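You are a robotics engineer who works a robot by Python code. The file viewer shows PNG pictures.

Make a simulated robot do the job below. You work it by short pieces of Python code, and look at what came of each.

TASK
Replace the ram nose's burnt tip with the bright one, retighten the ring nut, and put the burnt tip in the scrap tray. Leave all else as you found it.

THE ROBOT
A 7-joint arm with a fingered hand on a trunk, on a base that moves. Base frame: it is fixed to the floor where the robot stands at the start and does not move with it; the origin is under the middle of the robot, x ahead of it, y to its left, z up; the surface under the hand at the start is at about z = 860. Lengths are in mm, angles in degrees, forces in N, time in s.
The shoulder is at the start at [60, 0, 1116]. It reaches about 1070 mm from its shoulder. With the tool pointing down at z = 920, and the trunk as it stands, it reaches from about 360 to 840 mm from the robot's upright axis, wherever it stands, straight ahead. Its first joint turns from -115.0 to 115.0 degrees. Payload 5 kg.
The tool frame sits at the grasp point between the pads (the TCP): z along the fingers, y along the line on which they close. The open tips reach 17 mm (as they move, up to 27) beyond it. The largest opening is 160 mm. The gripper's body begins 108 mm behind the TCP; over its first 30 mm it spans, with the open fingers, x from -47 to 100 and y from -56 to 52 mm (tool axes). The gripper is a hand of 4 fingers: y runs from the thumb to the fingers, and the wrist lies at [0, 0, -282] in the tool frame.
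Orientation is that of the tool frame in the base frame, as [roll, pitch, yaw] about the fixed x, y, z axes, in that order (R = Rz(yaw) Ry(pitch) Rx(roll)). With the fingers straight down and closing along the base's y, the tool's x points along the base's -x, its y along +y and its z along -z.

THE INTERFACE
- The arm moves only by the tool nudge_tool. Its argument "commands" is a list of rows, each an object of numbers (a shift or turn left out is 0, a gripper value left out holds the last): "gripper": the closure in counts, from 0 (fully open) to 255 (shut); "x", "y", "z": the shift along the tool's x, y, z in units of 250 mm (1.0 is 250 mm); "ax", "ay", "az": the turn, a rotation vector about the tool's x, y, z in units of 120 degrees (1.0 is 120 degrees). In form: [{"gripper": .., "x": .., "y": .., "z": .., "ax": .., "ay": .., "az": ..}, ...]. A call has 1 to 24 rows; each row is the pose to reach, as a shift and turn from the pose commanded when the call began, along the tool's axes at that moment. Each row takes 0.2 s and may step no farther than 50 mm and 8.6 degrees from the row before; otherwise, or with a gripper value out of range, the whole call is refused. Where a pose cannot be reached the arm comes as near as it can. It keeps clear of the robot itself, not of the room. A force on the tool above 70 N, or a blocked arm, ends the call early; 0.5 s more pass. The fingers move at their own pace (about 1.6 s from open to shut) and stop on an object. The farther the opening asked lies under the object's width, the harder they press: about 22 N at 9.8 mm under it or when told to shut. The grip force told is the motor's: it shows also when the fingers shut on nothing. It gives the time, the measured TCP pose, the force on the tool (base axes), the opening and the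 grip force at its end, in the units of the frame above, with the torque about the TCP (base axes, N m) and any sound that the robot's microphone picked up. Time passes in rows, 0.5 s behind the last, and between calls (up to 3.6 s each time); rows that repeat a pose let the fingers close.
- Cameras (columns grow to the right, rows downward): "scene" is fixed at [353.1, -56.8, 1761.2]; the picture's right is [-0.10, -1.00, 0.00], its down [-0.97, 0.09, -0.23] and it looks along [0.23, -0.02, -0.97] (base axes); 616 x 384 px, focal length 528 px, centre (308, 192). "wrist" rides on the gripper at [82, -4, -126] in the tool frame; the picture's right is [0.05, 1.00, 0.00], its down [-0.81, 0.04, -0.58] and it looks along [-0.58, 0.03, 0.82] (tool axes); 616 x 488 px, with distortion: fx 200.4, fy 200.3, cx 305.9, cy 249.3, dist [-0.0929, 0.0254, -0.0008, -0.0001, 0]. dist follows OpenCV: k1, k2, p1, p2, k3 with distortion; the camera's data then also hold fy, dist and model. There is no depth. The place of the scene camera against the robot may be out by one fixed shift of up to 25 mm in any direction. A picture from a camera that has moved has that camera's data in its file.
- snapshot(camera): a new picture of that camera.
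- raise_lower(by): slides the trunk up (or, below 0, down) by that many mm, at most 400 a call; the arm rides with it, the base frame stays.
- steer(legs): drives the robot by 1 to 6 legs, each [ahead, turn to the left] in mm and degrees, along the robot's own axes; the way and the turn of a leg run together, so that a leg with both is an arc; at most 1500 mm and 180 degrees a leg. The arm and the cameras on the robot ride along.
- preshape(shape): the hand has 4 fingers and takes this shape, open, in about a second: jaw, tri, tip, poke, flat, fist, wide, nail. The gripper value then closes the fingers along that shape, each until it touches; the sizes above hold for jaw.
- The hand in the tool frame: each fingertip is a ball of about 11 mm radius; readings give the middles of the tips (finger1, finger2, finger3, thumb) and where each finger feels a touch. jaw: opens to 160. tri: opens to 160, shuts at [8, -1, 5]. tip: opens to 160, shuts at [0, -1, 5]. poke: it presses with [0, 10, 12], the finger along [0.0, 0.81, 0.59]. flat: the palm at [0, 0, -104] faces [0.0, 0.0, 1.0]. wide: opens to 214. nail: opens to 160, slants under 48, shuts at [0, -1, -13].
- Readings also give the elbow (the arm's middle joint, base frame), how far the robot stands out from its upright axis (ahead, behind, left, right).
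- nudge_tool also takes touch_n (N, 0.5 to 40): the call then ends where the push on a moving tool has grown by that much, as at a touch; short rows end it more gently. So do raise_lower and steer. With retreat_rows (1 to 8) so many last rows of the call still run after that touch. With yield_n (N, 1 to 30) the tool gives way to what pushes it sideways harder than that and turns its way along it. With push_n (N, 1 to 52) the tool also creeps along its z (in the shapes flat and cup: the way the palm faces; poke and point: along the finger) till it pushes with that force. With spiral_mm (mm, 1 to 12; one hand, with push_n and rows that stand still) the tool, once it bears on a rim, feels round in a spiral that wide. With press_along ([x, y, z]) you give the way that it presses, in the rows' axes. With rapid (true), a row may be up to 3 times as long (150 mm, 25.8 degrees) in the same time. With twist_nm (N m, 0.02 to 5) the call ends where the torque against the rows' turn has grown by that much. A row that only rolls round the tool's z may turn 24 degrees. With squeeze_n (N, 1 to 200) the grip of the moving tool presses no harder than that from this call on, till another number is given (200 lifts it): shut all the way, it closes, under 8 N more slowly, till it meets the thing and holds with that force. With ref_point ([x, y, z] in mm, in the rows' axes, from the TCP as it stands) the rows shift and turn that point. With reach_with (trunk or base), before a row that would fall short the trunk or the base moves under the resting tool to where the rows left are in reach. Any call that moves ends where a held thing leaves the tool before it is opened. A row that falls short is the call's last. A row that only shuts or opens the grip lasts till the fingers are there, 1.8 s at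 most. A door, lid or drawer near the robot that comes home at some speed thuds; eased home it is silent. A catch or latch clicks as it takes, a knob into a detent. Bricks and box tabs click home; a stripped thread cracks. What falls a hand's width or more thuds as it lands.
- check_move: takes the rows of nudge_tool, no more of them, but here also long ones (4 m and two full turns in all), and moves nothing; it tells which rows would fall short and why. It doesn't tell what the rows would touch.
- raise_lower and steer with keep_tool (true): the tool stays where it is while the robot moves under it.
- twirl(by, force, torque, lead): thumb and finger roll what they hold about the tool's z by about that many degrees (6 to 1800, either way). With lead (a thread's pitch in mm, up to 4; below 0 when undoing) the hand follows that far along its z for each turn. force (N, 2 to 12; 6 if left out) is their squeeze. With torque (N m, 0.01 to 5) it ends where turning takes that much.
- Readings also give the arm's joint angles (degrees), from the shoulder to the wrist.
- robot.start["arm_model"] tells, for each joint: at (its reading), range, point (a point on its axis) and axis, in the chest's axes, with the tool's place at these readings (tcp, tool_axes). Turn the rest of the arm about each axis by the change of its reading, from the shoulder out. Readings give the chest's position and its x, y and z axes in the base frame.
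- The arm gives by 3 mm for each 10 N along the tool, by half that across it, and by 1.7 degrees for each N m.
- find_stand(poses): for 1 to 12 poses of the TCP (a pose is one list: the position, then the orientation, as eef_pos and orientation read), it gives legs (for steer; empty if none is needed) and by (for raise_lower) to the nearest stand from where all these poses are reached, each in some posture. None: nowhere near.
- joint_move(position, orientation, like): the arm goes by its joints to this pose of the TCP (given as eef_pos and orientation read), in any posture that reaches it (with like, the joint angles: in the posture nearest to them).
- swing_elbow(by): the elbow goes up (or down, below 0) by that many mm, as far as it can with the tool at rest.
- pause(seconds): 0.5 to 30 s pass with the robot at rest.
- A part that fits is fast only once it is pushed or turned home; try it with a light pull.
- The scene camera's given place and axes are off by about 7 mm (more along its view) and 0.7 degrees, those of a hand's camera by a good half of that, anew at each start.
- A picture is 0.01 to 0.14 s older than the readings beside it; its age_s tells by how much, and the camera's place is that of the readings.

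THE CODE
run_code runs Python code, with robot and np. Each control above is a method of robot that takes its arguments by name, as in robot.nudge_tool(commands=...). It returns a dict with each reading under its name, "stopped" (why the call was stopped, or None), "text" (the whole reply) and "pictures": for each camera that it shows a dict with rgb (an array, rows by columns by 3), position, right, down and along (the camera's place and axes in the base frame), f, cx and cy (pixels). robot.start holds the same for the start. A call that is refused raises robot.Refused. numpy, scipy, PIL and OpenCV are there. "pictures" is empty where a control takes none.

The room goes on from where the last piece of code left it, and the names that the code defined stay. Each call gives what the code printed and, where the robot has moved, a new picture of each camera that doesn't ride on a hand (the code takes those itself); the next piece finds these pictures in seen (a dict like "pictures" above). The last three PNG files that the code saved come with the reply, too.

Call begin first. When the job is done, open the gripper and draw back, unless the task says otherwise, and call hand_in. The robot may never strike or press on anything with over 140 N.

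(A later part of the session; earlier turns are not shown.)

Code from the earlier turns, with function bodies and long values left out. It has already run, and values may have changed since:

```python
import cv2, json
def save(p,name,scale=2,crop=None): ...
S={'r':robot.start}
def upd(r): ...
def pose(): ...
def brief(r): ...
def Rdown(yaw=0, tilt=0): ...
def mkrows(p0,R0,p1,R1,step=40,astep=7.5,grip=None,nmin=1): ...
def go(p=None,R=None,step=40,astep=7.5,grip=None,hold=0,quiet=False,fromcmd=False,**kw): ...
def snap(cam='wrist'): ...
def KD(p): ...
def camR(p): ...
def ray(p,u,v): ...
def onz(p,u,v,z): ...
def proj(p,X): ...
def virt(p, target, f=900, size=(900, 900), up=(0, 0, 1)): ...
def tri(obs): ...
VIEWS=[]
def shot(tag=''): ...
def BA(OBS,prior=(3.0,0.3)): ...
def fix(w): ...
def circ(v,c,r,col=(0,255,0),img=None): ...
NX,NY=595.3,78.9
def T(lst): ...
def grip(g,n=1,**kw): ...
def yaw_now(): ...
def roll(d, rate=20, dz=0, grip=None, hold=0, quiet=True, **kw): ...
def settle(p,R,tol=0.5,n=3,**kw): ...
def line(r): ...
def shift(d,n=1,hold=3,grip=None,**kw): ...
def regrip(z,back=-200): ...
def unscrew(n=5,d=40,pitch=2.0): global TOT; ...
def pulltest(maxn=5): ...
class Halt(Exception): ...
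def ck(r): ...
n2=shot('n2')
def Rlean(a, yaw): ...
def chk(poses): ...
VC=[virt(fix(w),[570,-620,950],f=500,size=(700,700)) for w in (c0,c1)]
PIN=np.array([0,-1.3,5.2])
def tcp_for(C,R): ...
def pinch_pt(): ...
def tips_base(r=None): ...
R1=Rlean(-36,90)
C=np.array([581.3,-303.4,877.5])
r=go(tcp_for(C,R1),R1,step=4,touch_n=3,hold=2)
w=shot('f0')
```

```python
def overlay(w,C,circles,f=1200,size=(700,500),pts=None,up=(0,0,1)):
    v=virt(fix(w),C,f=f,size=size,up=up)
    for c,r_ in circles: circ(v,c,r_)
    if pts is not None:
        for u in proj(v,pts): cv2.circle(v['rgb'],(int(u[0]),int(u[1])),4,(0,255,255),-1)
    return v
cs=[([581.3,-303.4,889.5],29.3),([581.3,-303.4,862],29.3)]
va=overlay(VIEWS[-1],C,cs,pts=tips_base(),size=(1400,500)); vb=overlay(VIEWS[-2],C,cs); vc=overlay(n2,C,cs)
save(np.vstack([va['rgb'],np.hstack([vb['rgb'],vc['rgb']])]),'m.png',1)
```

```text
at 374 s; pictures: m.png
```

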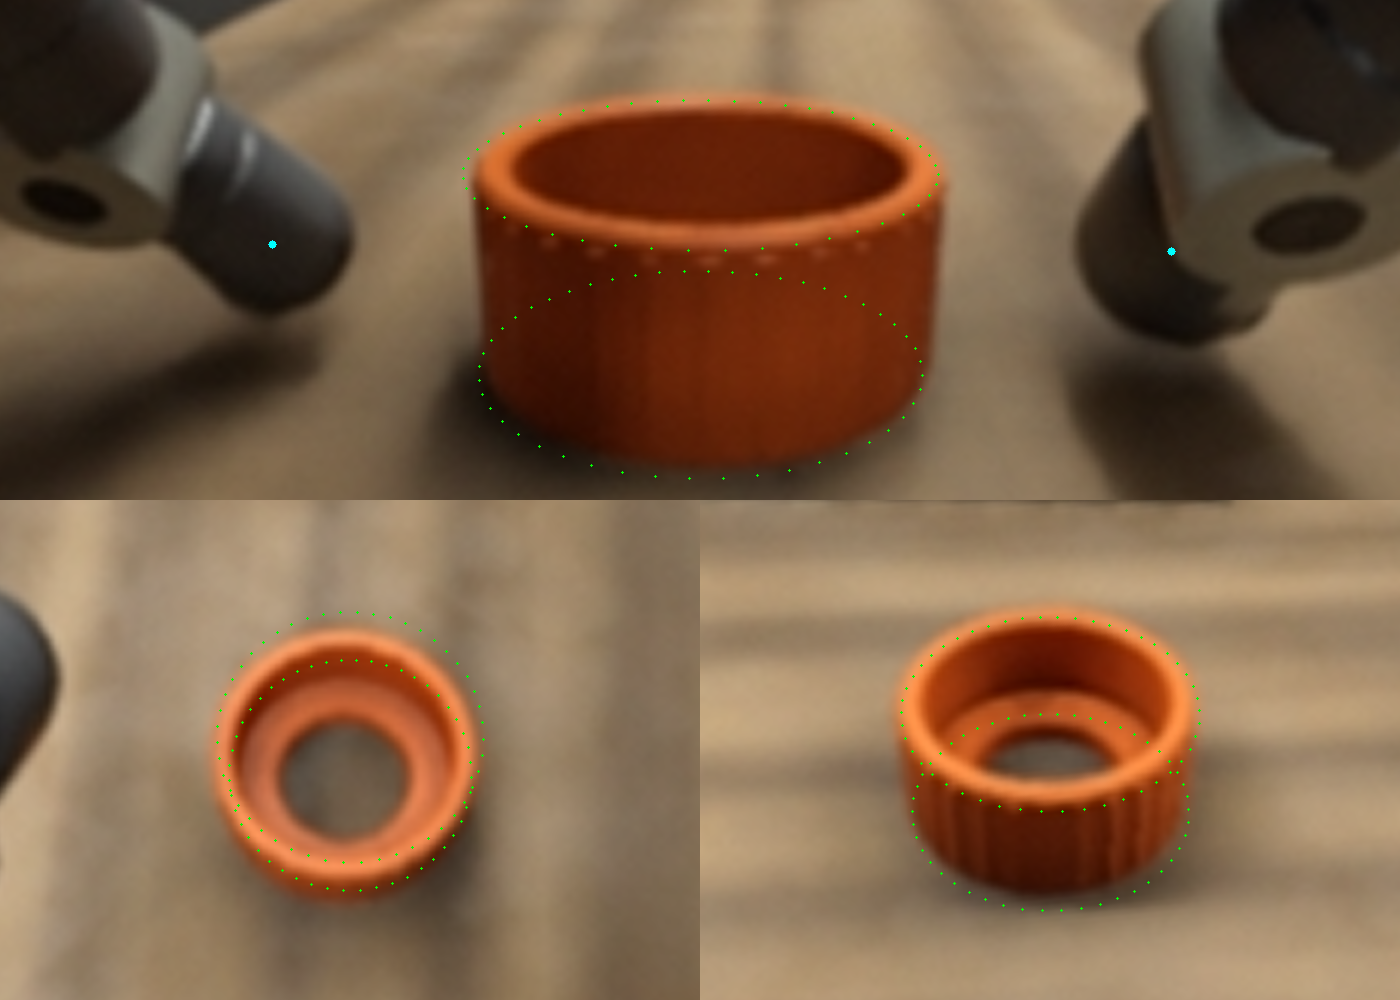

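```python
C=np.array([582,-302.8,877.5])
settle(tcp_for(C,R1),R1,n=2,touch_n=4); print(pinch_pt().round(1))
r=grip(255,3,squeeze_n=16); r=upd(robot.pause(seconds=1.5)); line(r); print(r['fingertips'],r.get('touch'))
r=ck(shift([0,0,8],n=4,hold=3)); line(r); print(r['fingertips'],r.get('touch'))
w=shot('f1'); save(w,'w.png',2)
```

```text
[ 581.4 -303.9  875.9]
379.7 [580.2, -307.1, 881.9] yaw 89.4 F [-2.01, -0.33, 1.63] T [-0.14, 0.53, 0.0] w 52.4 16.2 None []
[[29.7, 109.6, -3.0], [0.8, 34.3, 5.6], [-29.8, 103.3, 3.1], [0.4, -40.0, 4.5]] [[34.4, 110.2, 3.6], [-1.3, 27.3, 5.5], None, [0.7, -30.6, 5.0]]
381.2 [580.2, -306.0, 889.0] yaw 89.9 F [-0.35, -0.14, -1.19] T [-0.03, 0.11, 0.01] w 52.4 16.1 None []
[[29.0, 101.6, 2.0], [0.8, 34.3, 5.6], [-29.8, 103.3, 3.1], [0.4, -40.0, 4.5]] [[36.0, 101.7, 10.1], [-0.8, 27.6, 5.2], None, [0.7, -31.1, 4.0]]
at 382 s; pictures: scene, w.png
```

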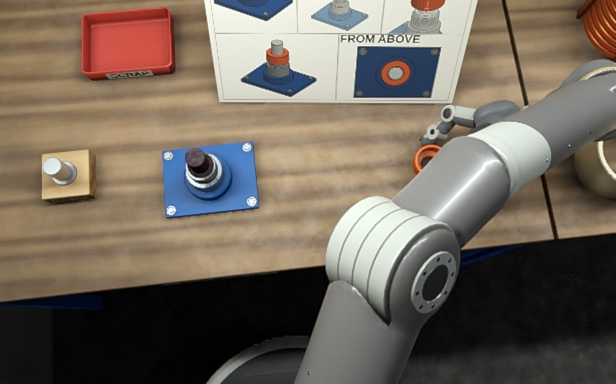

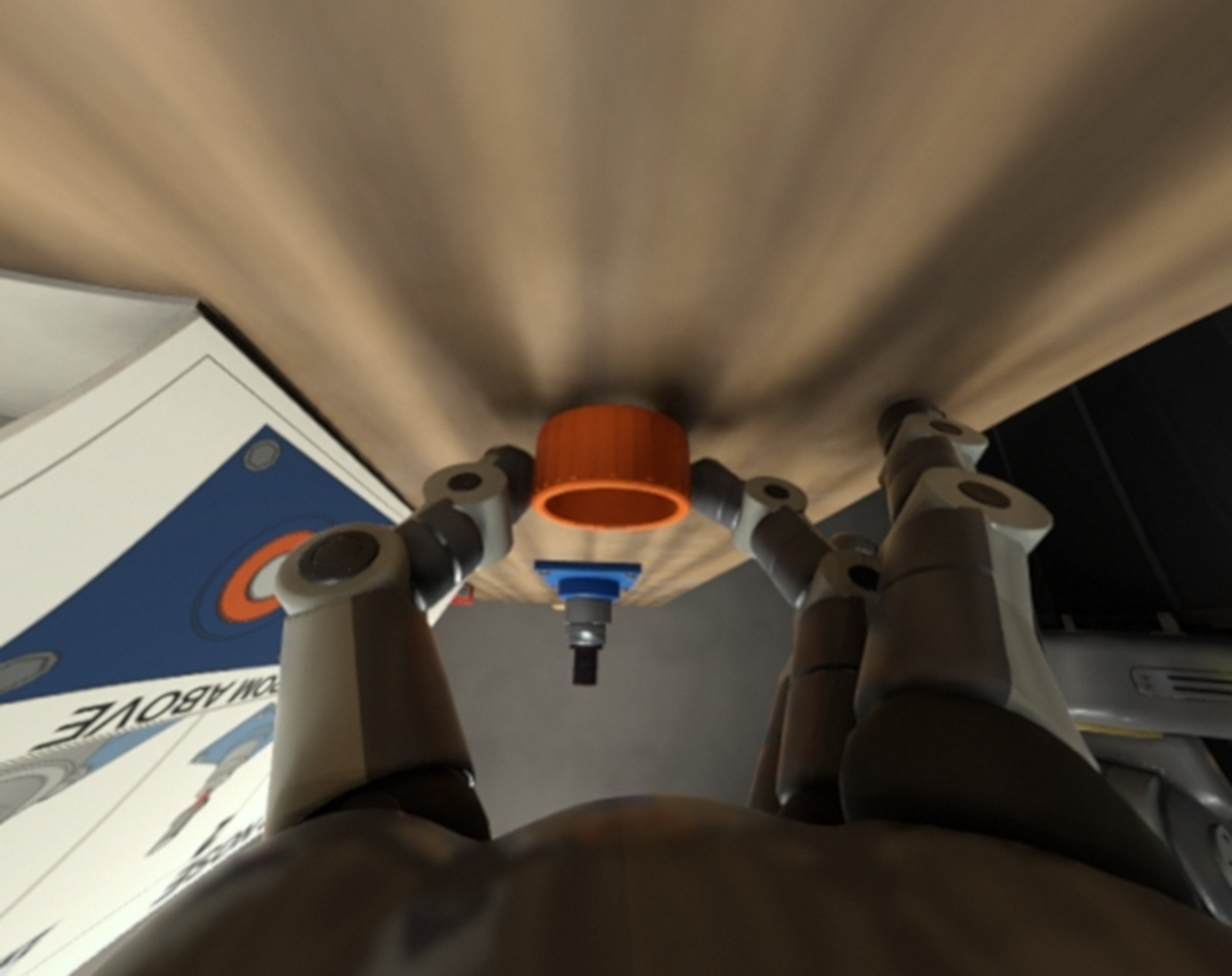

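```python
def swing(a0,a1,C0,C1,yaw=90,astep=3.0,chunk=18,**kw):
    n=int(np.ceil(abs(a1-a0)/chunk))
    for i in range(1,n+1):
        a=a0+(a1-a0)*i/n; Cc=np.array(C0)+(np.array(C1)-np.array(C0))*i/n; R=Rlean(a,yaw)
        r=ck(go(tcp_for(Cc,R),R,astep=astep,step=8,quiet=True,hold=0,**kw))
        print(round(a),pinch_pt().round(1),r['contact_force'],r['grip_width'],r['elbow'],r['joint angles'],[l for l in r['text'].split('\n') if 'reach' in l])
    return r
r=ck(shift([0,0,22],n=6,hold=1)); line(r)
C1=np.array([582,-303,907.]); C2=np.array([575,-305,907.])
r=swing(-36,18,C1,C2)
```

```text
383.8 [580.9, -306.6, 910.7] yaw 90.1 F [-0.3, 0.3, -2.6] T [-0.03, 0.0, 0.01] w 52.4 16.0 None []
-18 [ 579.3 -303.7  906.6] [-1.0, 0.3, -2.4] 52.4 [394.1, -61.5, 1298.1] [4.7, 58.3, -56.6, 79.0, 24.8, 103.3, 80.3] []
0 [ 577.2 -303.8  908.3] [0.2, -0.3, -2.3] 52.4 [397.1, 31.9, 1306.6] [-11.3, 58.2, -67.3, 90.4, 31.5, 84.1, 89.3] []
18 [ 574.3 -305.   907.3] [0.0, -0.6, -3.0] 52.4 [387.4, 119.3, 1277.1] [-26.4, 63.2, -76.1, 100.6, 39.2, 66.0, 98.2] []
at 389 s; pictures: scene
```

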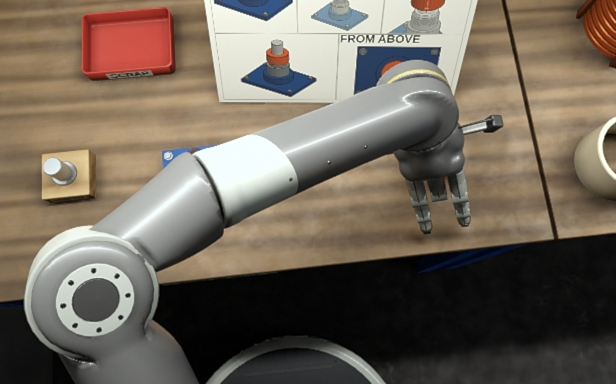

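```python
r=swing(18,54,C2,C2)
w=shot('f2'); save(w,'w.png',2); print(S['r']['fingertips'],tips_base())
```

```text
36 [ 576.5 -305.   905.9] [-0.3, 0.5, -2.8] 52.4 [381.4, 202.6, 1207.5] [-38.0, 74.9, -81.9, 105.9, 43.4, 54.3, 109.8] []
54 [ 573.7 -306.1  908.7] [0.7, -1.2, -2.2] 52.4 [356.6, 256.0, 1107.4] [-46.5, 90.5, -85.6, 108.2, 43.8, 48.4, 122.9] []
[[29.4, 100.3, 3.1], [0.8, 34.3, 5.6], [-29.8, 103.3, 3.1], [0.4, -40.0, 4.5]] [[ 472.2 -320.9  933.8]
 [ 538.2 -306.4  909. ]
 [ 469.2 -285.9  886.1]
 [ 612.5 -305.7  909. ]]
at 393 s; pictures: scene, w.png
```

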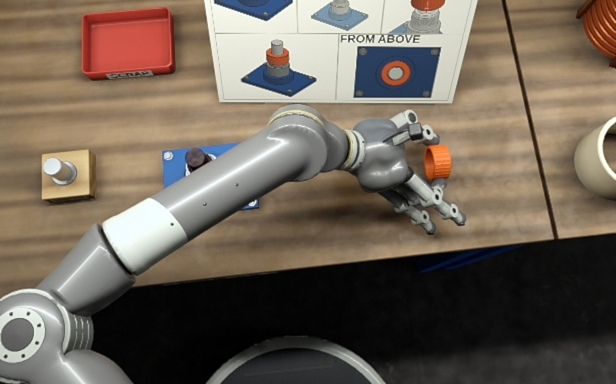

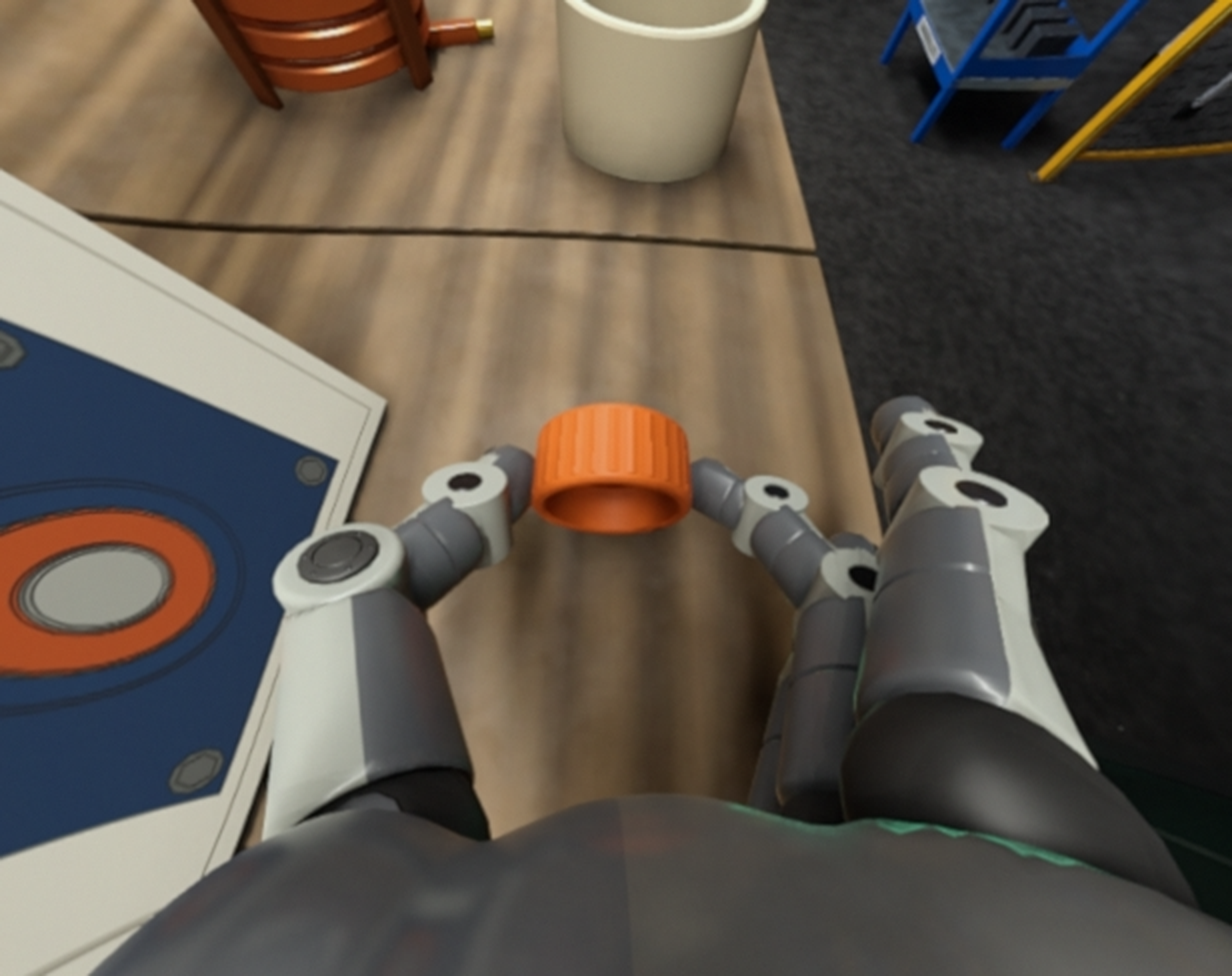

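```python
r=ck(shift([0,0,-10],n=4,hold=3)); print(pinch_pt().round(1),r['mean force'],r['wrist_torque'])
for i in range(10):
    r=ck(shift([0,0,-1.5],n=1,hold=3)); print(pinch_pt().round(1),r['mean force'],r['wrist_torque'],r['fingertips'][2],r['touch'][2])
    Fn=r['mean force'][2]-r['wrist_torque'][1]/0.104
    print('   nut share',round(Fn,2))
    if Fn>0.5 or r['mean force'][2]>7: break
w=shot('f3'); save(w,'w.png',2)
```

```text
[ 574.9 -304.5  898.7] [0.09, -0.16, -1.97] [0.06, -0.01, 0.01]
[ 574.8 -304.3  895.2] [0.02, -0.26, -2.16] [0.01, -0.03, 0.02] [-29.8, 103.3, 3.1] None
   nut share -1.87
[ 575.3 -304.2  895.1] [0.58, -0.06, -2.38] [0.01, 0.01, 0.01] [-29.8, 103.3, 3.1] None
   nut share -2.48
[ 574.4 -303.7  892.3] [-0.12, 0.05, -2.33] [0.03, 0.0, 0.04] [-29.8, 103.3, 3.1] None
   nut share -2.33
[ 573.9 -304.6  891.3] [0.04, 0.0, -1.26] [0.02, 0.03, -0.01] [-29.8, 103.3, 3.1] [-38.0, 102.8, 7.6]
   nut share -1.55
[ 574.7 -304.1  890. ] [0.4, -0.06, -0.18] [0.04, 0.18, 0.0] [-29.8, 103.3, 3.1] [-37.6, 102.0, 6.5]
   nut share -1.91
[ 573.4 -303.8  889.5] [0.5, 0.2, 2.08] [0.07, 0.27, 0.08] [-29.8, 103.3, 3.1] [-36.2, 103.7, 6.6]
   nut share -0.52
[ 573.6 -303.5  889. ] [0.71, -0.19, 4.28] [0.03, 0.39, 0.07] [-29.8, 103.3, 3.1] [-37.1, 103.7, 6.9]
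   nut share 0.53
at 402 s; pictures: scene, w.png
```

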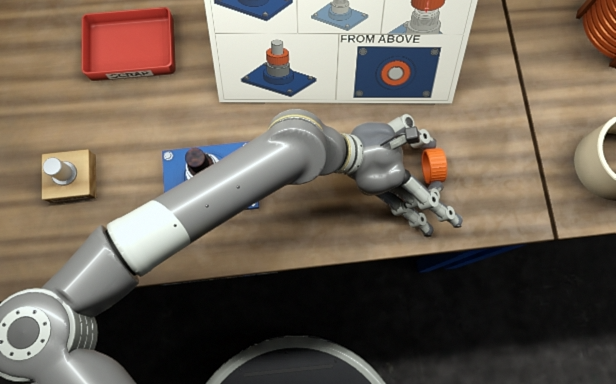

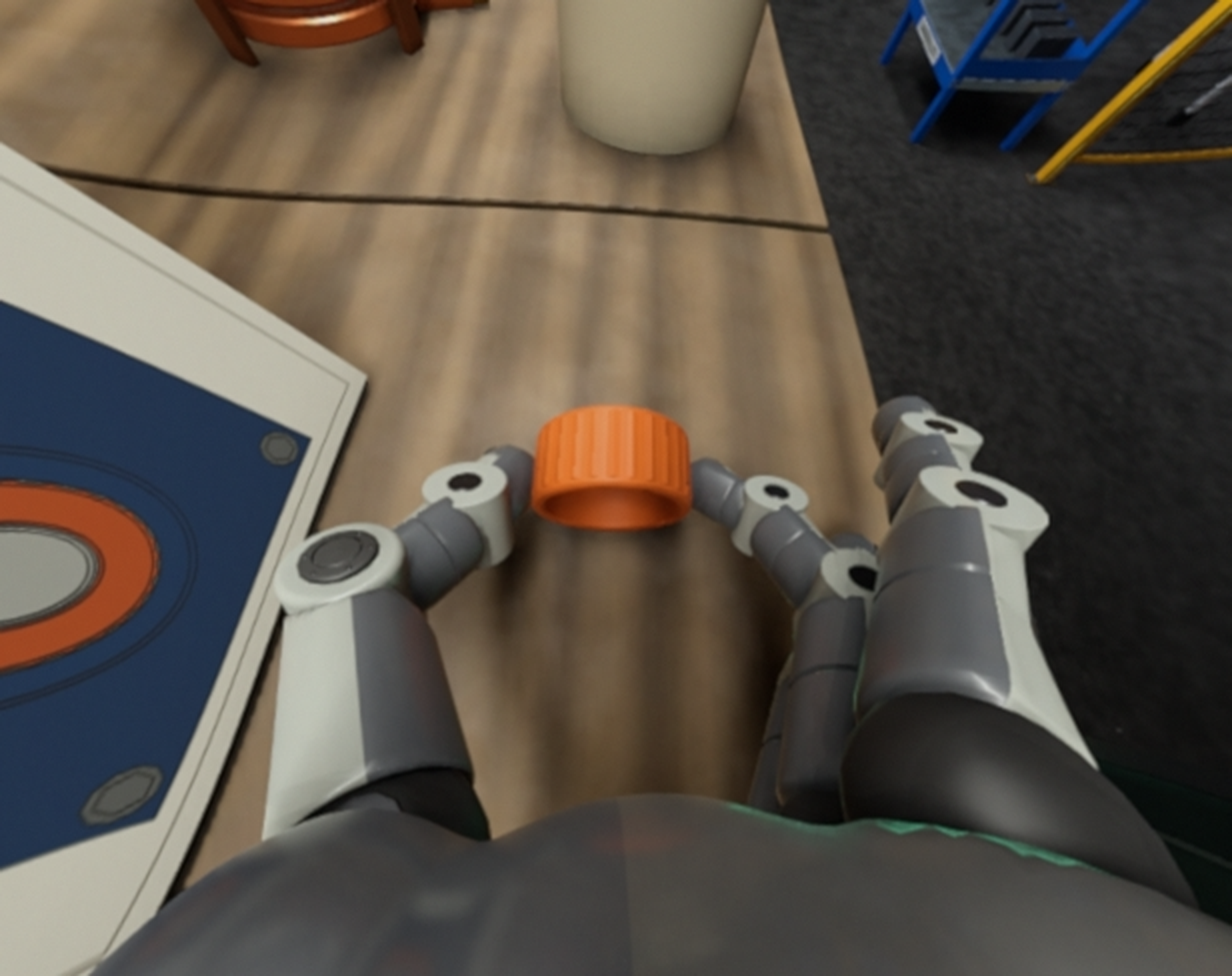

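```python
rows=[dict(gripper=g) for g in (190,185,180,176,172,168,164,160,156,150,144,136,136,136)]
r=upd(robot.nudge_tool(commands=rows)); line(r); print(r['fingertips'],r.get('touch'))
w=shot('f4'); save(w,'w.png',2)
```

```text
406.1 [573.8, -299.7, 892.5] yaw 91.8 F [0.17, 0.25, 0.0] T [0.05, 0.01, 0.0] w 74.3 0.1 None []
[[29.9, 124.2, -14.4], [0.2, 48.7, 6.3], [-30.0, 124.2, -14.3], [-0.1, -49.7, 4.1]] None
at 407 s; pictures: scene, w.png
```

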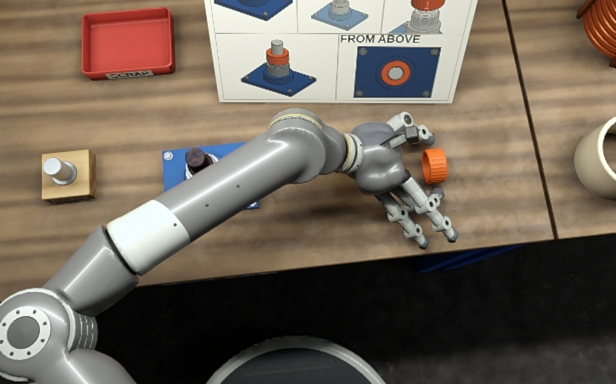

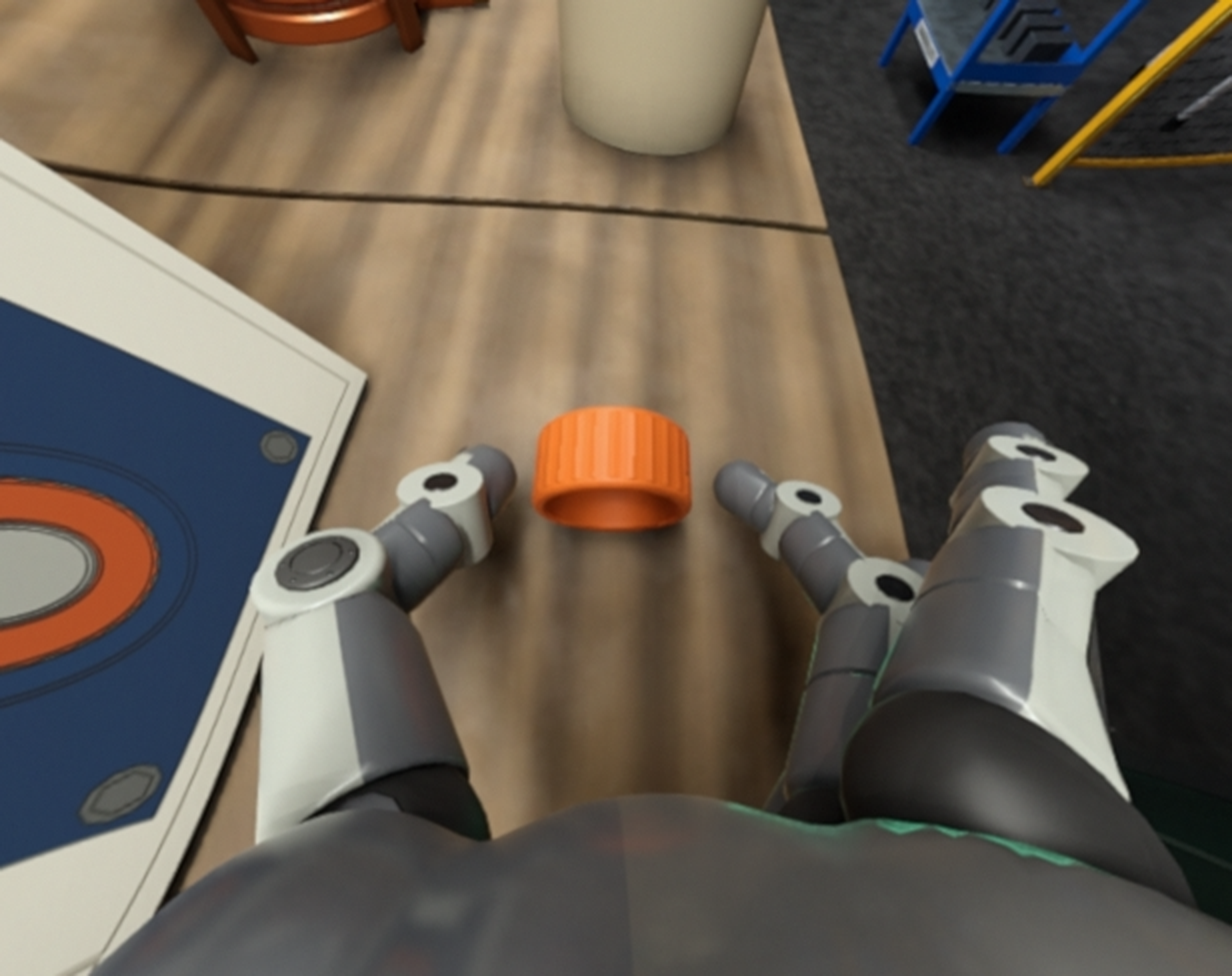

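```python
C3=np.array([574.3,-304,893.])
r=swing(54,0,C3,C3,astep=4.5,touch_n=6)
w=shot('f5'); v=overlay(w,C3,[],pts=tips_base(),size=(1200,500),up=(0,1,0)); save(v,'v.png',1)
r=swing(0,-53,C3,C3,astep=4.5,touch_n=6)
w=shot('f6'); save(w,'w.png',2); print(tips_base())
```

```text
36 [ 572.2 -304.5  889.6] [-0.6, 0.1, -0.1] 74.1 [380.0, 202.3, 1203.8] [-38.3, 75.5, -80.4, 107.4, 46.6, 51.4, 110.0] []
18 [ 576.9 -304.9  894.2] [0.4, 0.5, 0.3] 74.1 [394.9, 119.4, 1272.3] [-25.9, 64.4, -74.9, 100.0, 39.3, 65.4, 99.5] []
0 [ 574.4 -302.9  893.7] [0.2, -0.6, 0.2] 74.1 [397.0, 28.1, 1306.4] [-11.0, 58.0, -65.7, 92.2, 33.5, 80.9, 89.0] []
-18 [ 572.4 -304.3  892.1] [-0.4, -0.3, 0.9] 74.1 [397.0, -63.4, 1295.3] [5.2, 58.4, -55.0, 80.3, 25.5, 100.3, 80.8] []
-35 [ 575.1 -304.1  893.6] [0.1, 1.2, 0.5] 74.1 [386.8, -151.9, 1262.0] [20.4, 63.2, -43.2, 66.1, 15.4, 121.3, 72.4] []
-53 [ 574.1 -303.2  891.9] [-0.8, -0.2, -0.1] 74.1 [363.5, -227.7, 1204.4] [33.9, 71.4, -29.3, 50.0, 0.5, 143.6, 63.8] []
[[ 448.4 -337.   880.1]
 [ 524.  -302.6  891. ]
 [ 448.6 -300.6  927.7]
 [ 622.4 -304.2  892.4]]
at 418 s; pictures: scene, v.png, w.png
```

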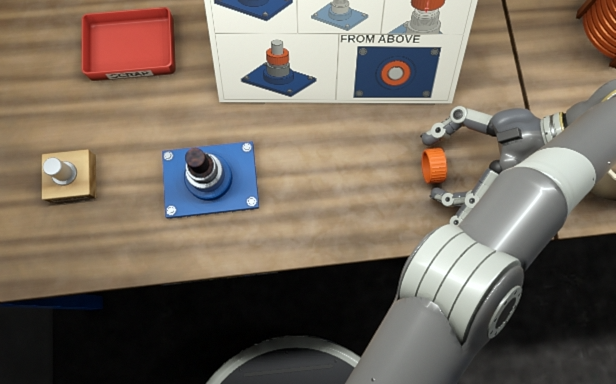

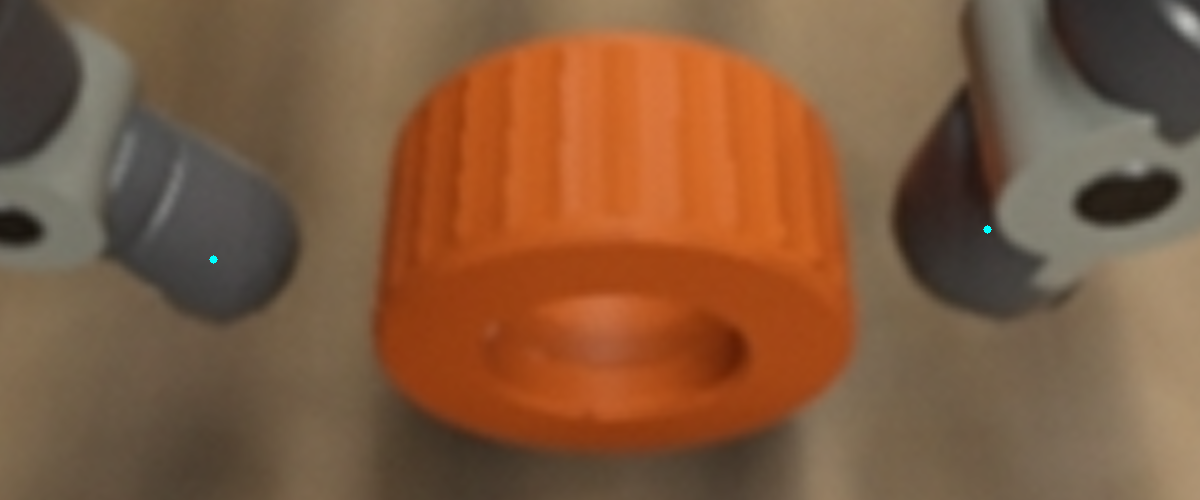

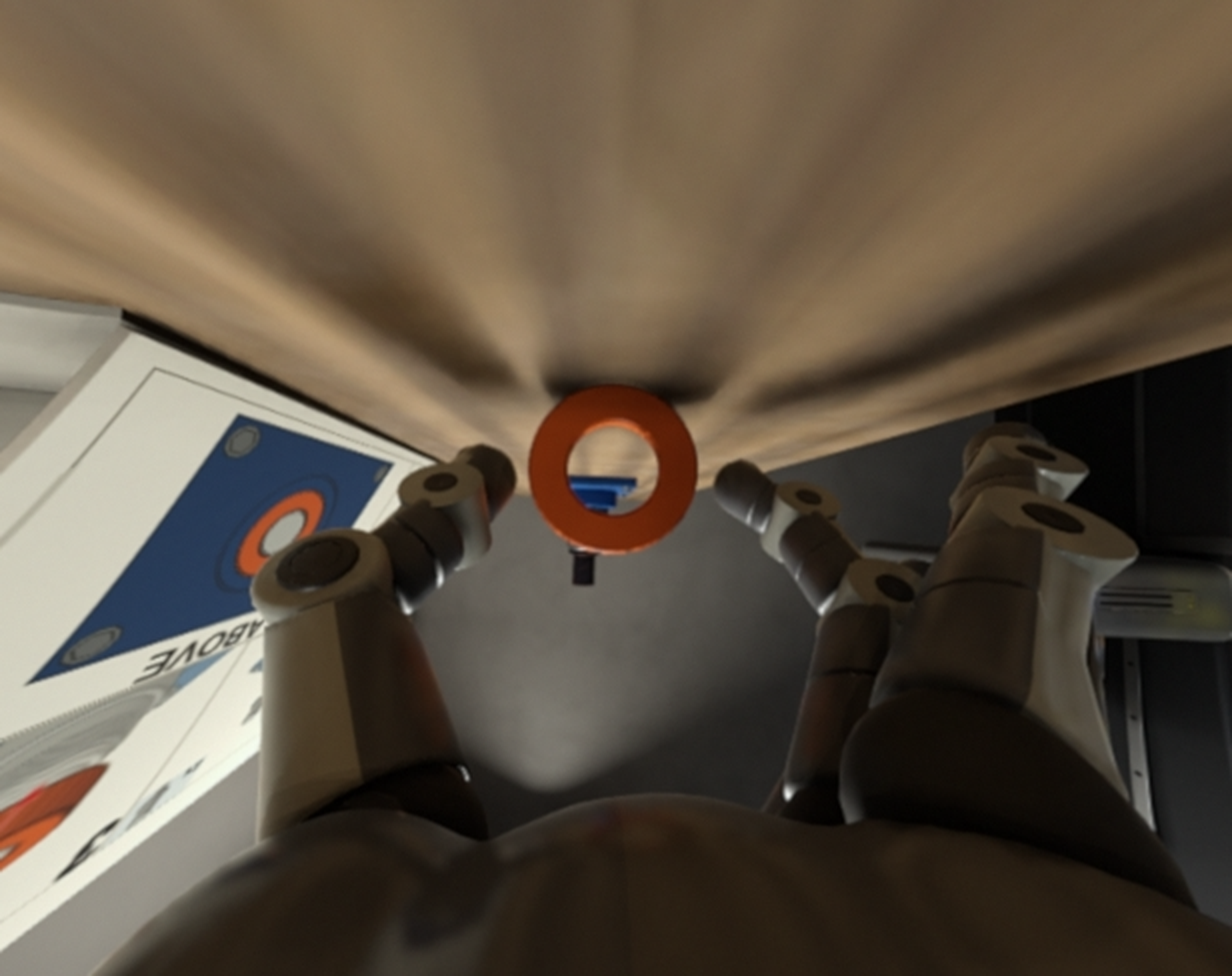

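```python
X,e=tri([(v,616,342),(fix(VIEWS[-1]),612.5/2-0.25,468/2-0.25)]); print(X,e)
R2=Rlean(-53,90)
C4=np.array([X[0],X[1]+11.5,max(X[2],891.5)]); print(C4)
settle(tcp_for(C4,R2),R2,n=2,tol=0.9,touch_n=4); print(pinch_pt().round(1))
rows=[dict(gripper=g) for g in (145,152,158,164,170,176,182,190,200,255,255,255)]
r=upd(robot.nudge_tool(commands=rows,squeeze_n=16)); r=upd(robot.pause(seconds=1.5)); line(r); print(r['fingertips'],r.get('touch'))
r=ck(shift([0,0,10],n=4,hold=3)); line(r); print(r['fingertips'],r.get('touch'))
w=shot('f7'); save(w,'w.png',2)
```

```text
[ 576.01826431 -316.15762815  891.0978598 ] [0.2, 0.2]
[ 576.01826431 -304.65762815  891.5       ]
[ 576.1 -304.8  890.6]
423.8 [574.1, -309.0, 893.7] yaw 90.0 F [-0.38, -0.42, 2.11] T [-0.05, 0.26, 0.04] w 52.2 16.3 None []
[[29.6, 99.3, 3.4], [0.2, 34.5, 6.5], [-30.0, 100.1, 1.7], [0.4, -40.5, 3.5]] [[36.5, 102.1, 8.7], [1.6, 26.5, 6.8], None, [0.6, -30.0, 4.7]]
425.3 [574.4, -308.5, 905.1] yaw 90.4 F [0.07, 0.52, -2.13] T [0.0, -0.04, 0.01] w 52.1 16.7 None []
[[30.2, 95.6, 4.8], [0.2, 34.5, 6.5], [-29.9, 99.7, 3.1], [0.4, -40.5, 3.5]] [None, [1.7, 27.4, 6.1], None, [0.7, -30.2, 5.6]]
at 426 s; pictures: scene, w.png
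```

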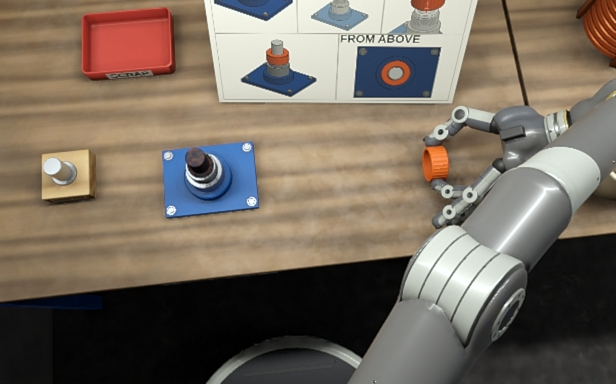

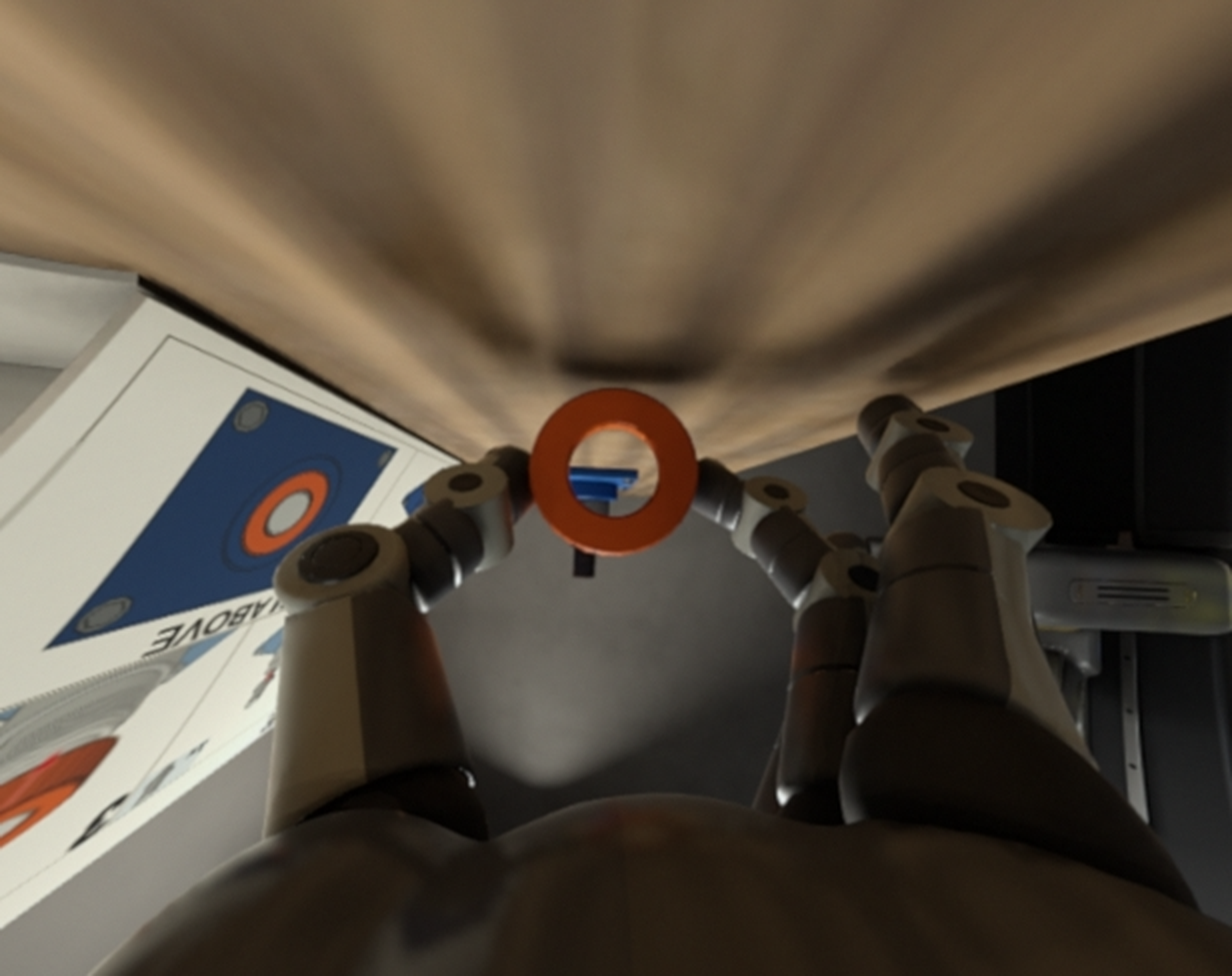

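```python
C5=np.array([575,-304,908.]); C6=np.array([565,-250,905.])
r=ck(shift([0,0,6],n=2,hold=0))
r=swing(-53,31,C5,C6)
r=ck(shift([0,0,-16],n=6,hold=3)); print(pinch_pt().round(1),r['mean force'],r['wrist_torque'])
for i in range(12):
    r=ck(shift([0,0,-1.5],n=1,hold=3)); Fn=r['mean force'][2]-r['wrist_torque'][1]/0.104
    print(pinch_pt().round(1),r['mean force'],r['wrist_torque'],r['fingertips'][2],r['touch'][2],round(Fn,2))
    if Fn>0.5 or r['mean force'][2]>7: break
w=shot('f8'); save(w,'w.png',2)
```

```text
-36 [ 574.  -295.4  908.3] [-0.6, 0.2, -3.4] 52.2 [383.7, -143.6, 1273.1] [19.6, 61.2, -42.9, 68.0, 14.5, 121.8, 72.6] []
-19 [ 569.6 -280.7  904.3] [0.3, -0.6, -2.2] 52.2 [395.1, -47.6, 1308.3] [2.7, 56.3, -55.8, 83.4, 25.0, 101.5, 80.1] []
-3 [ 568.3 -271.9  908.6] [-0.2, 0.4, -2.2] 52.2 [389.1, 46.7, 1318.9] [-14.2, 55.6, -66.6, 94.5, 31.4, 83.4, 89.9] []
14 [ 567.4 -261.2  904.8] [0.3, 0.2, -2.8] 52.2 [376.5, 136.8, 1296.3] [-29.7, 60.2, -75.1, 103.6, 37.4, 67.9, 99.3] []
31 [ 564.8 -247.2  905.9] [-0.1, 0.6, -2.0] 52.2 [354.6, 222.2, 1237.2] [-43.1, 70.5, -81.4, 109.2, 40.3, 57.9, 110.4] []
[ 565.6 -249.   888.1] [-0.29, -0.26, -2.53] [0.0, 0.02, -0.01]
[ 565.8 -248.6  888.2] [-0.22, -0.09, -2.46] [0.01, 0.03, 0.01] [-29.9, 99.7, 3.1] None -2.75
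[ 565.9 -250.3  885.8] [-0.21, -0.11, -2.68] [0.01, 0.0, -0.03] [-29.9, 99.7, 3.1] None -2.68
[ 565.7 -249.7  883.2] [-0.14, -0.05, -2.53] [0.03, 0.02, -0.04] [-29.9, 99.7, 3.1] None -2.72
[ 566.9 -249.3  882.9] [-0.09, 0.29, -2.18] [0.05, 0.02, -0.03] [-29.9, 99.7, 3.1] None -2.37
[ 565.8 -248.9  881.6] [0.15, -0.28, -0.38] [0.06, 0.22, 0.05] [-29.7, 100.9, 2.2] [-35.0, 101.3, 10.2] -2.5
[ 564.2 -248.9  880.1] [1.2, -0.88, 1.93] [0.11, 0.43, 0.01] [-29.7, 100.9, 2.2] [-35.0, 100.6, 10.1] -2.2
[ 565.4 -248.5  878.9] [1.91, -0.77, 4.62] [0.17, 0.63, 0.02] [-29.7, 100.9, 2.2] [-34.6, 103.1, 9.5] -1.44
[ 565.2 -249.7  880. ] [3.08, -0.09, 5.81] [0.2, 0.8, 0.04] [-29.7, 100.9, 2.2] [-35.2, 103.9, 8.7] -1.88
[ 564.2 -249.1  878.1] [2.91, -1.13, 7.17] [0.22, 0.95, 0.01] [-29.7, 100.9, 2.2] [-35.6, 105.4, 8.3] -1.96
at 446 s; pictures: scene, w.png
```

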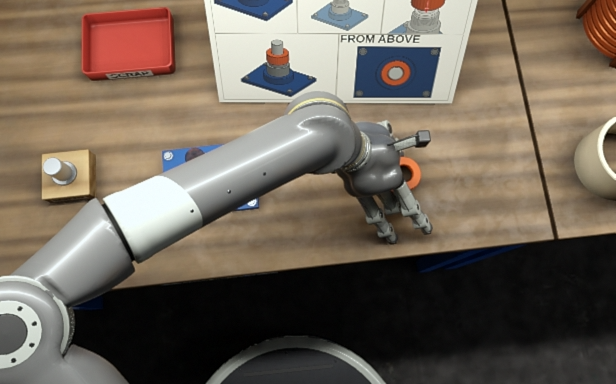

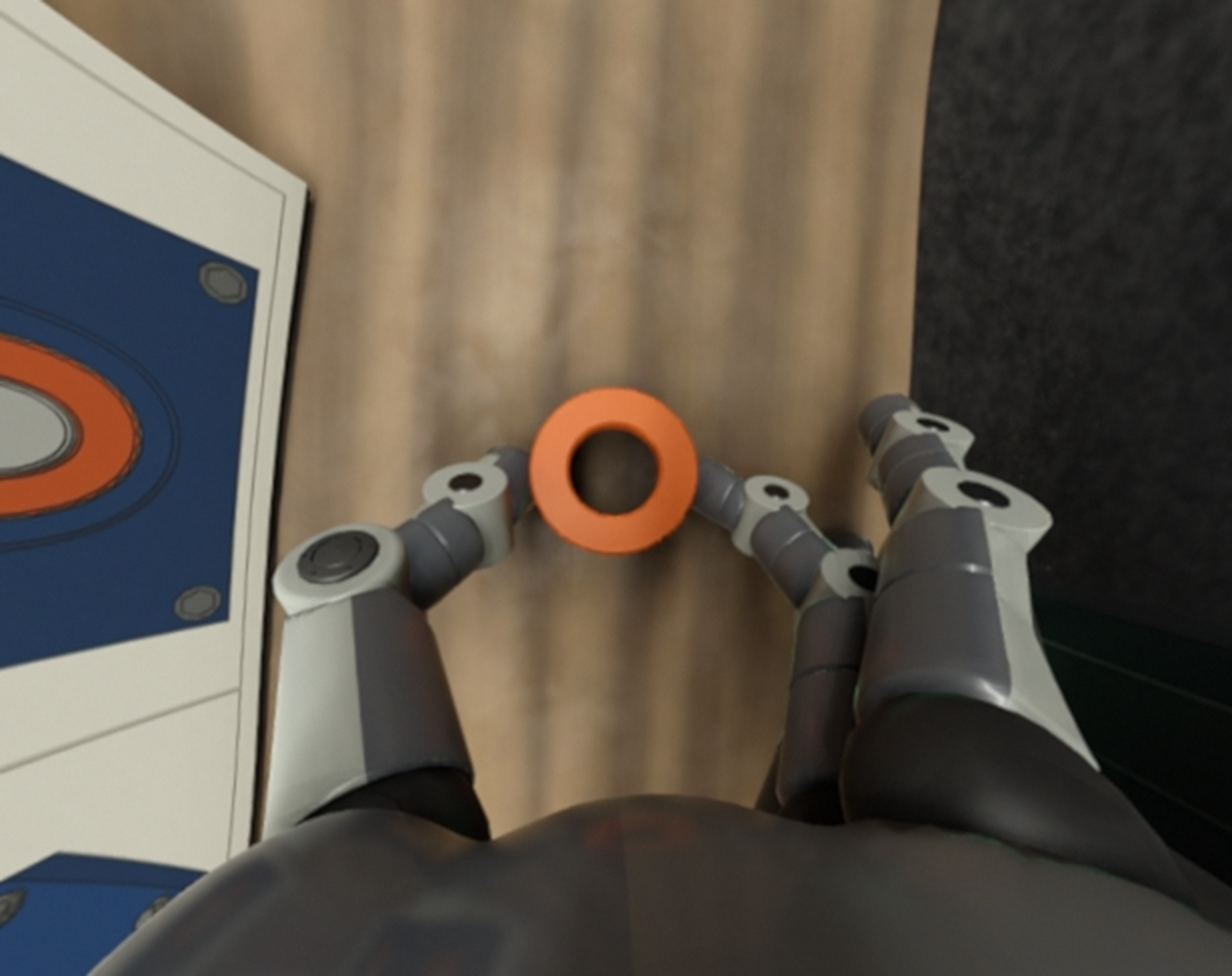

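```python
rows=[dict(gripper=g) for g in (190,185,180,176,172,168,164,160,156,150,144,130,120,120)]
r=upd(robot.nudge_tool(commands=rows)); line(r)
r=ck(shift([0,0,60],n=6,hold=0))
r=ck(go([565,-250,990],Rlean(0,90),astep=6,quiet=True))
n3=shot('n3')
r=ck(roll(135)); r=ck(go([565,-250,980],Rdown(-90),quiet=True)); n4=shot('n4')
r=ck(go([565,-250,980],Rdown(0),quiet=True)); n5=shot('n5'); print(r['joint angles'])
VN=[virt(fix(w),[565,-250,880],f=1000,size=(500,500),up=(1,0,0)) for w in (n3,n4,n5)]
save(np.hstack([v['rgb'] for v in VN]),'m.png',1)
```

```text
450.7 [563.0, -246.4, 882.9] yaw 91.0 F [-0.07, -0.16, 0.07] T [-0.01, 0.0, 0.0] w 83.1 0.0 None []
[21.0, 26.8, -7.0, 96.1, -14.3, 66.9, -137.9]
at 463 s; pictures: scene, m.png
```

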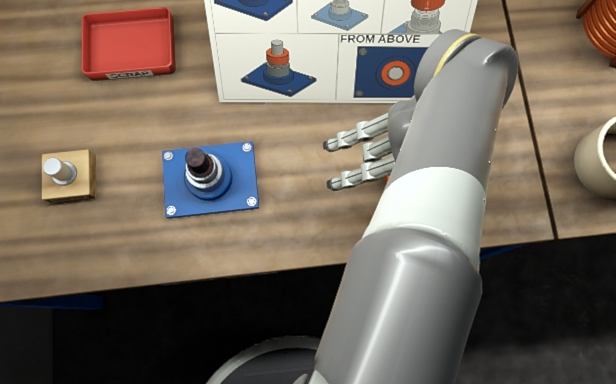

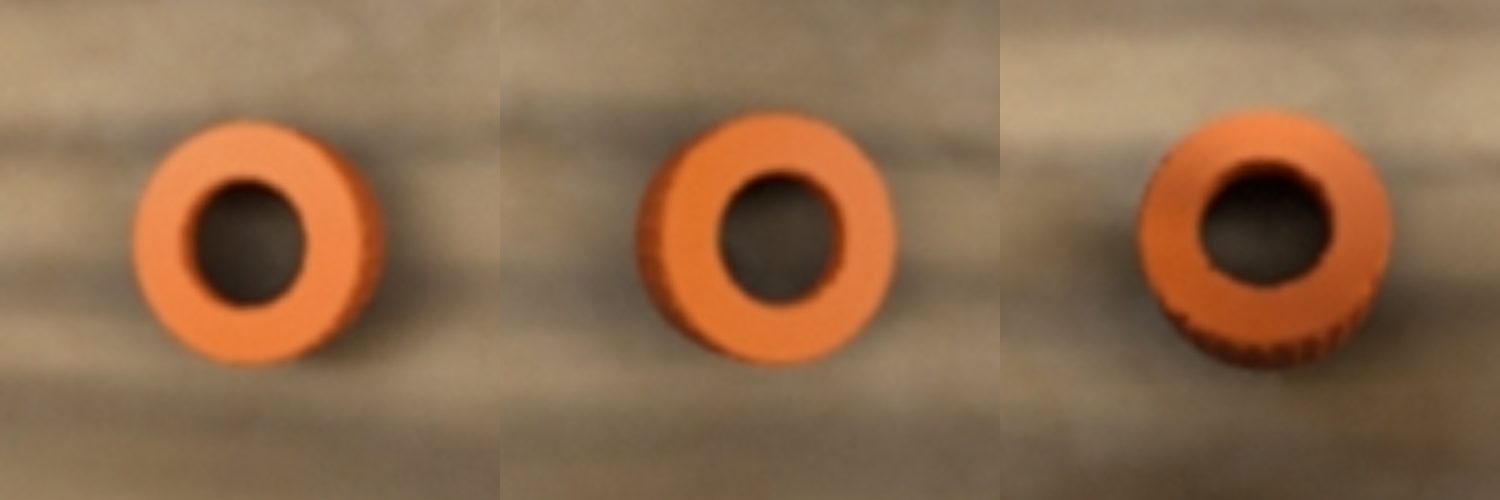

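```python
NUT,e=tri([(VN[0],246,243),(VN[1],280,238),(VN[2],265,224)]); print(NUT,e)
ck(go([560,-200,1060],Rdown(0),quiet=True))
ck(go([530,NY,1060],Rdown(0),quiet=True))
ck(go([545,NY,1010],Rdown(0,25),quiet=True)); ws=shot('side2')
v=overlay(ws,[NX,NY,960],[([NX,NY,999.5],15),([NX,NY,956.5],20),([NX,NY,951.5],23)],f=1300,size=(700,900)); save(v,'v.png',1)
ck(go([NX,NY,1050],Rdown(0),quiet=True)); r=grip(150,2)
R0=Rdown(0)
settle(tcp_for([NX,NY,1025],R0),R0)
ck(go(tcp_for([NX,NY,983],R0),R0,step=6,touch_n=4,quiet=True))
settle(tcp_for([NX,NY,983],R0),R0,tol=0.9); print(pinch_pt().round(1),S['r']['joint angles'])
w=shot('t0'); save(w,'w.png',2)
```

```text
[ 567.25268036 -253.31019448  891.81392636] [0.4, 0.4, 0.4]
[595.5  78.7 983.8] [-6.1, 23.6, 3.3, 99.6, -20.1, 66.8, -98.4]
at 477 s; pictures: scene, v.png, w.png
```

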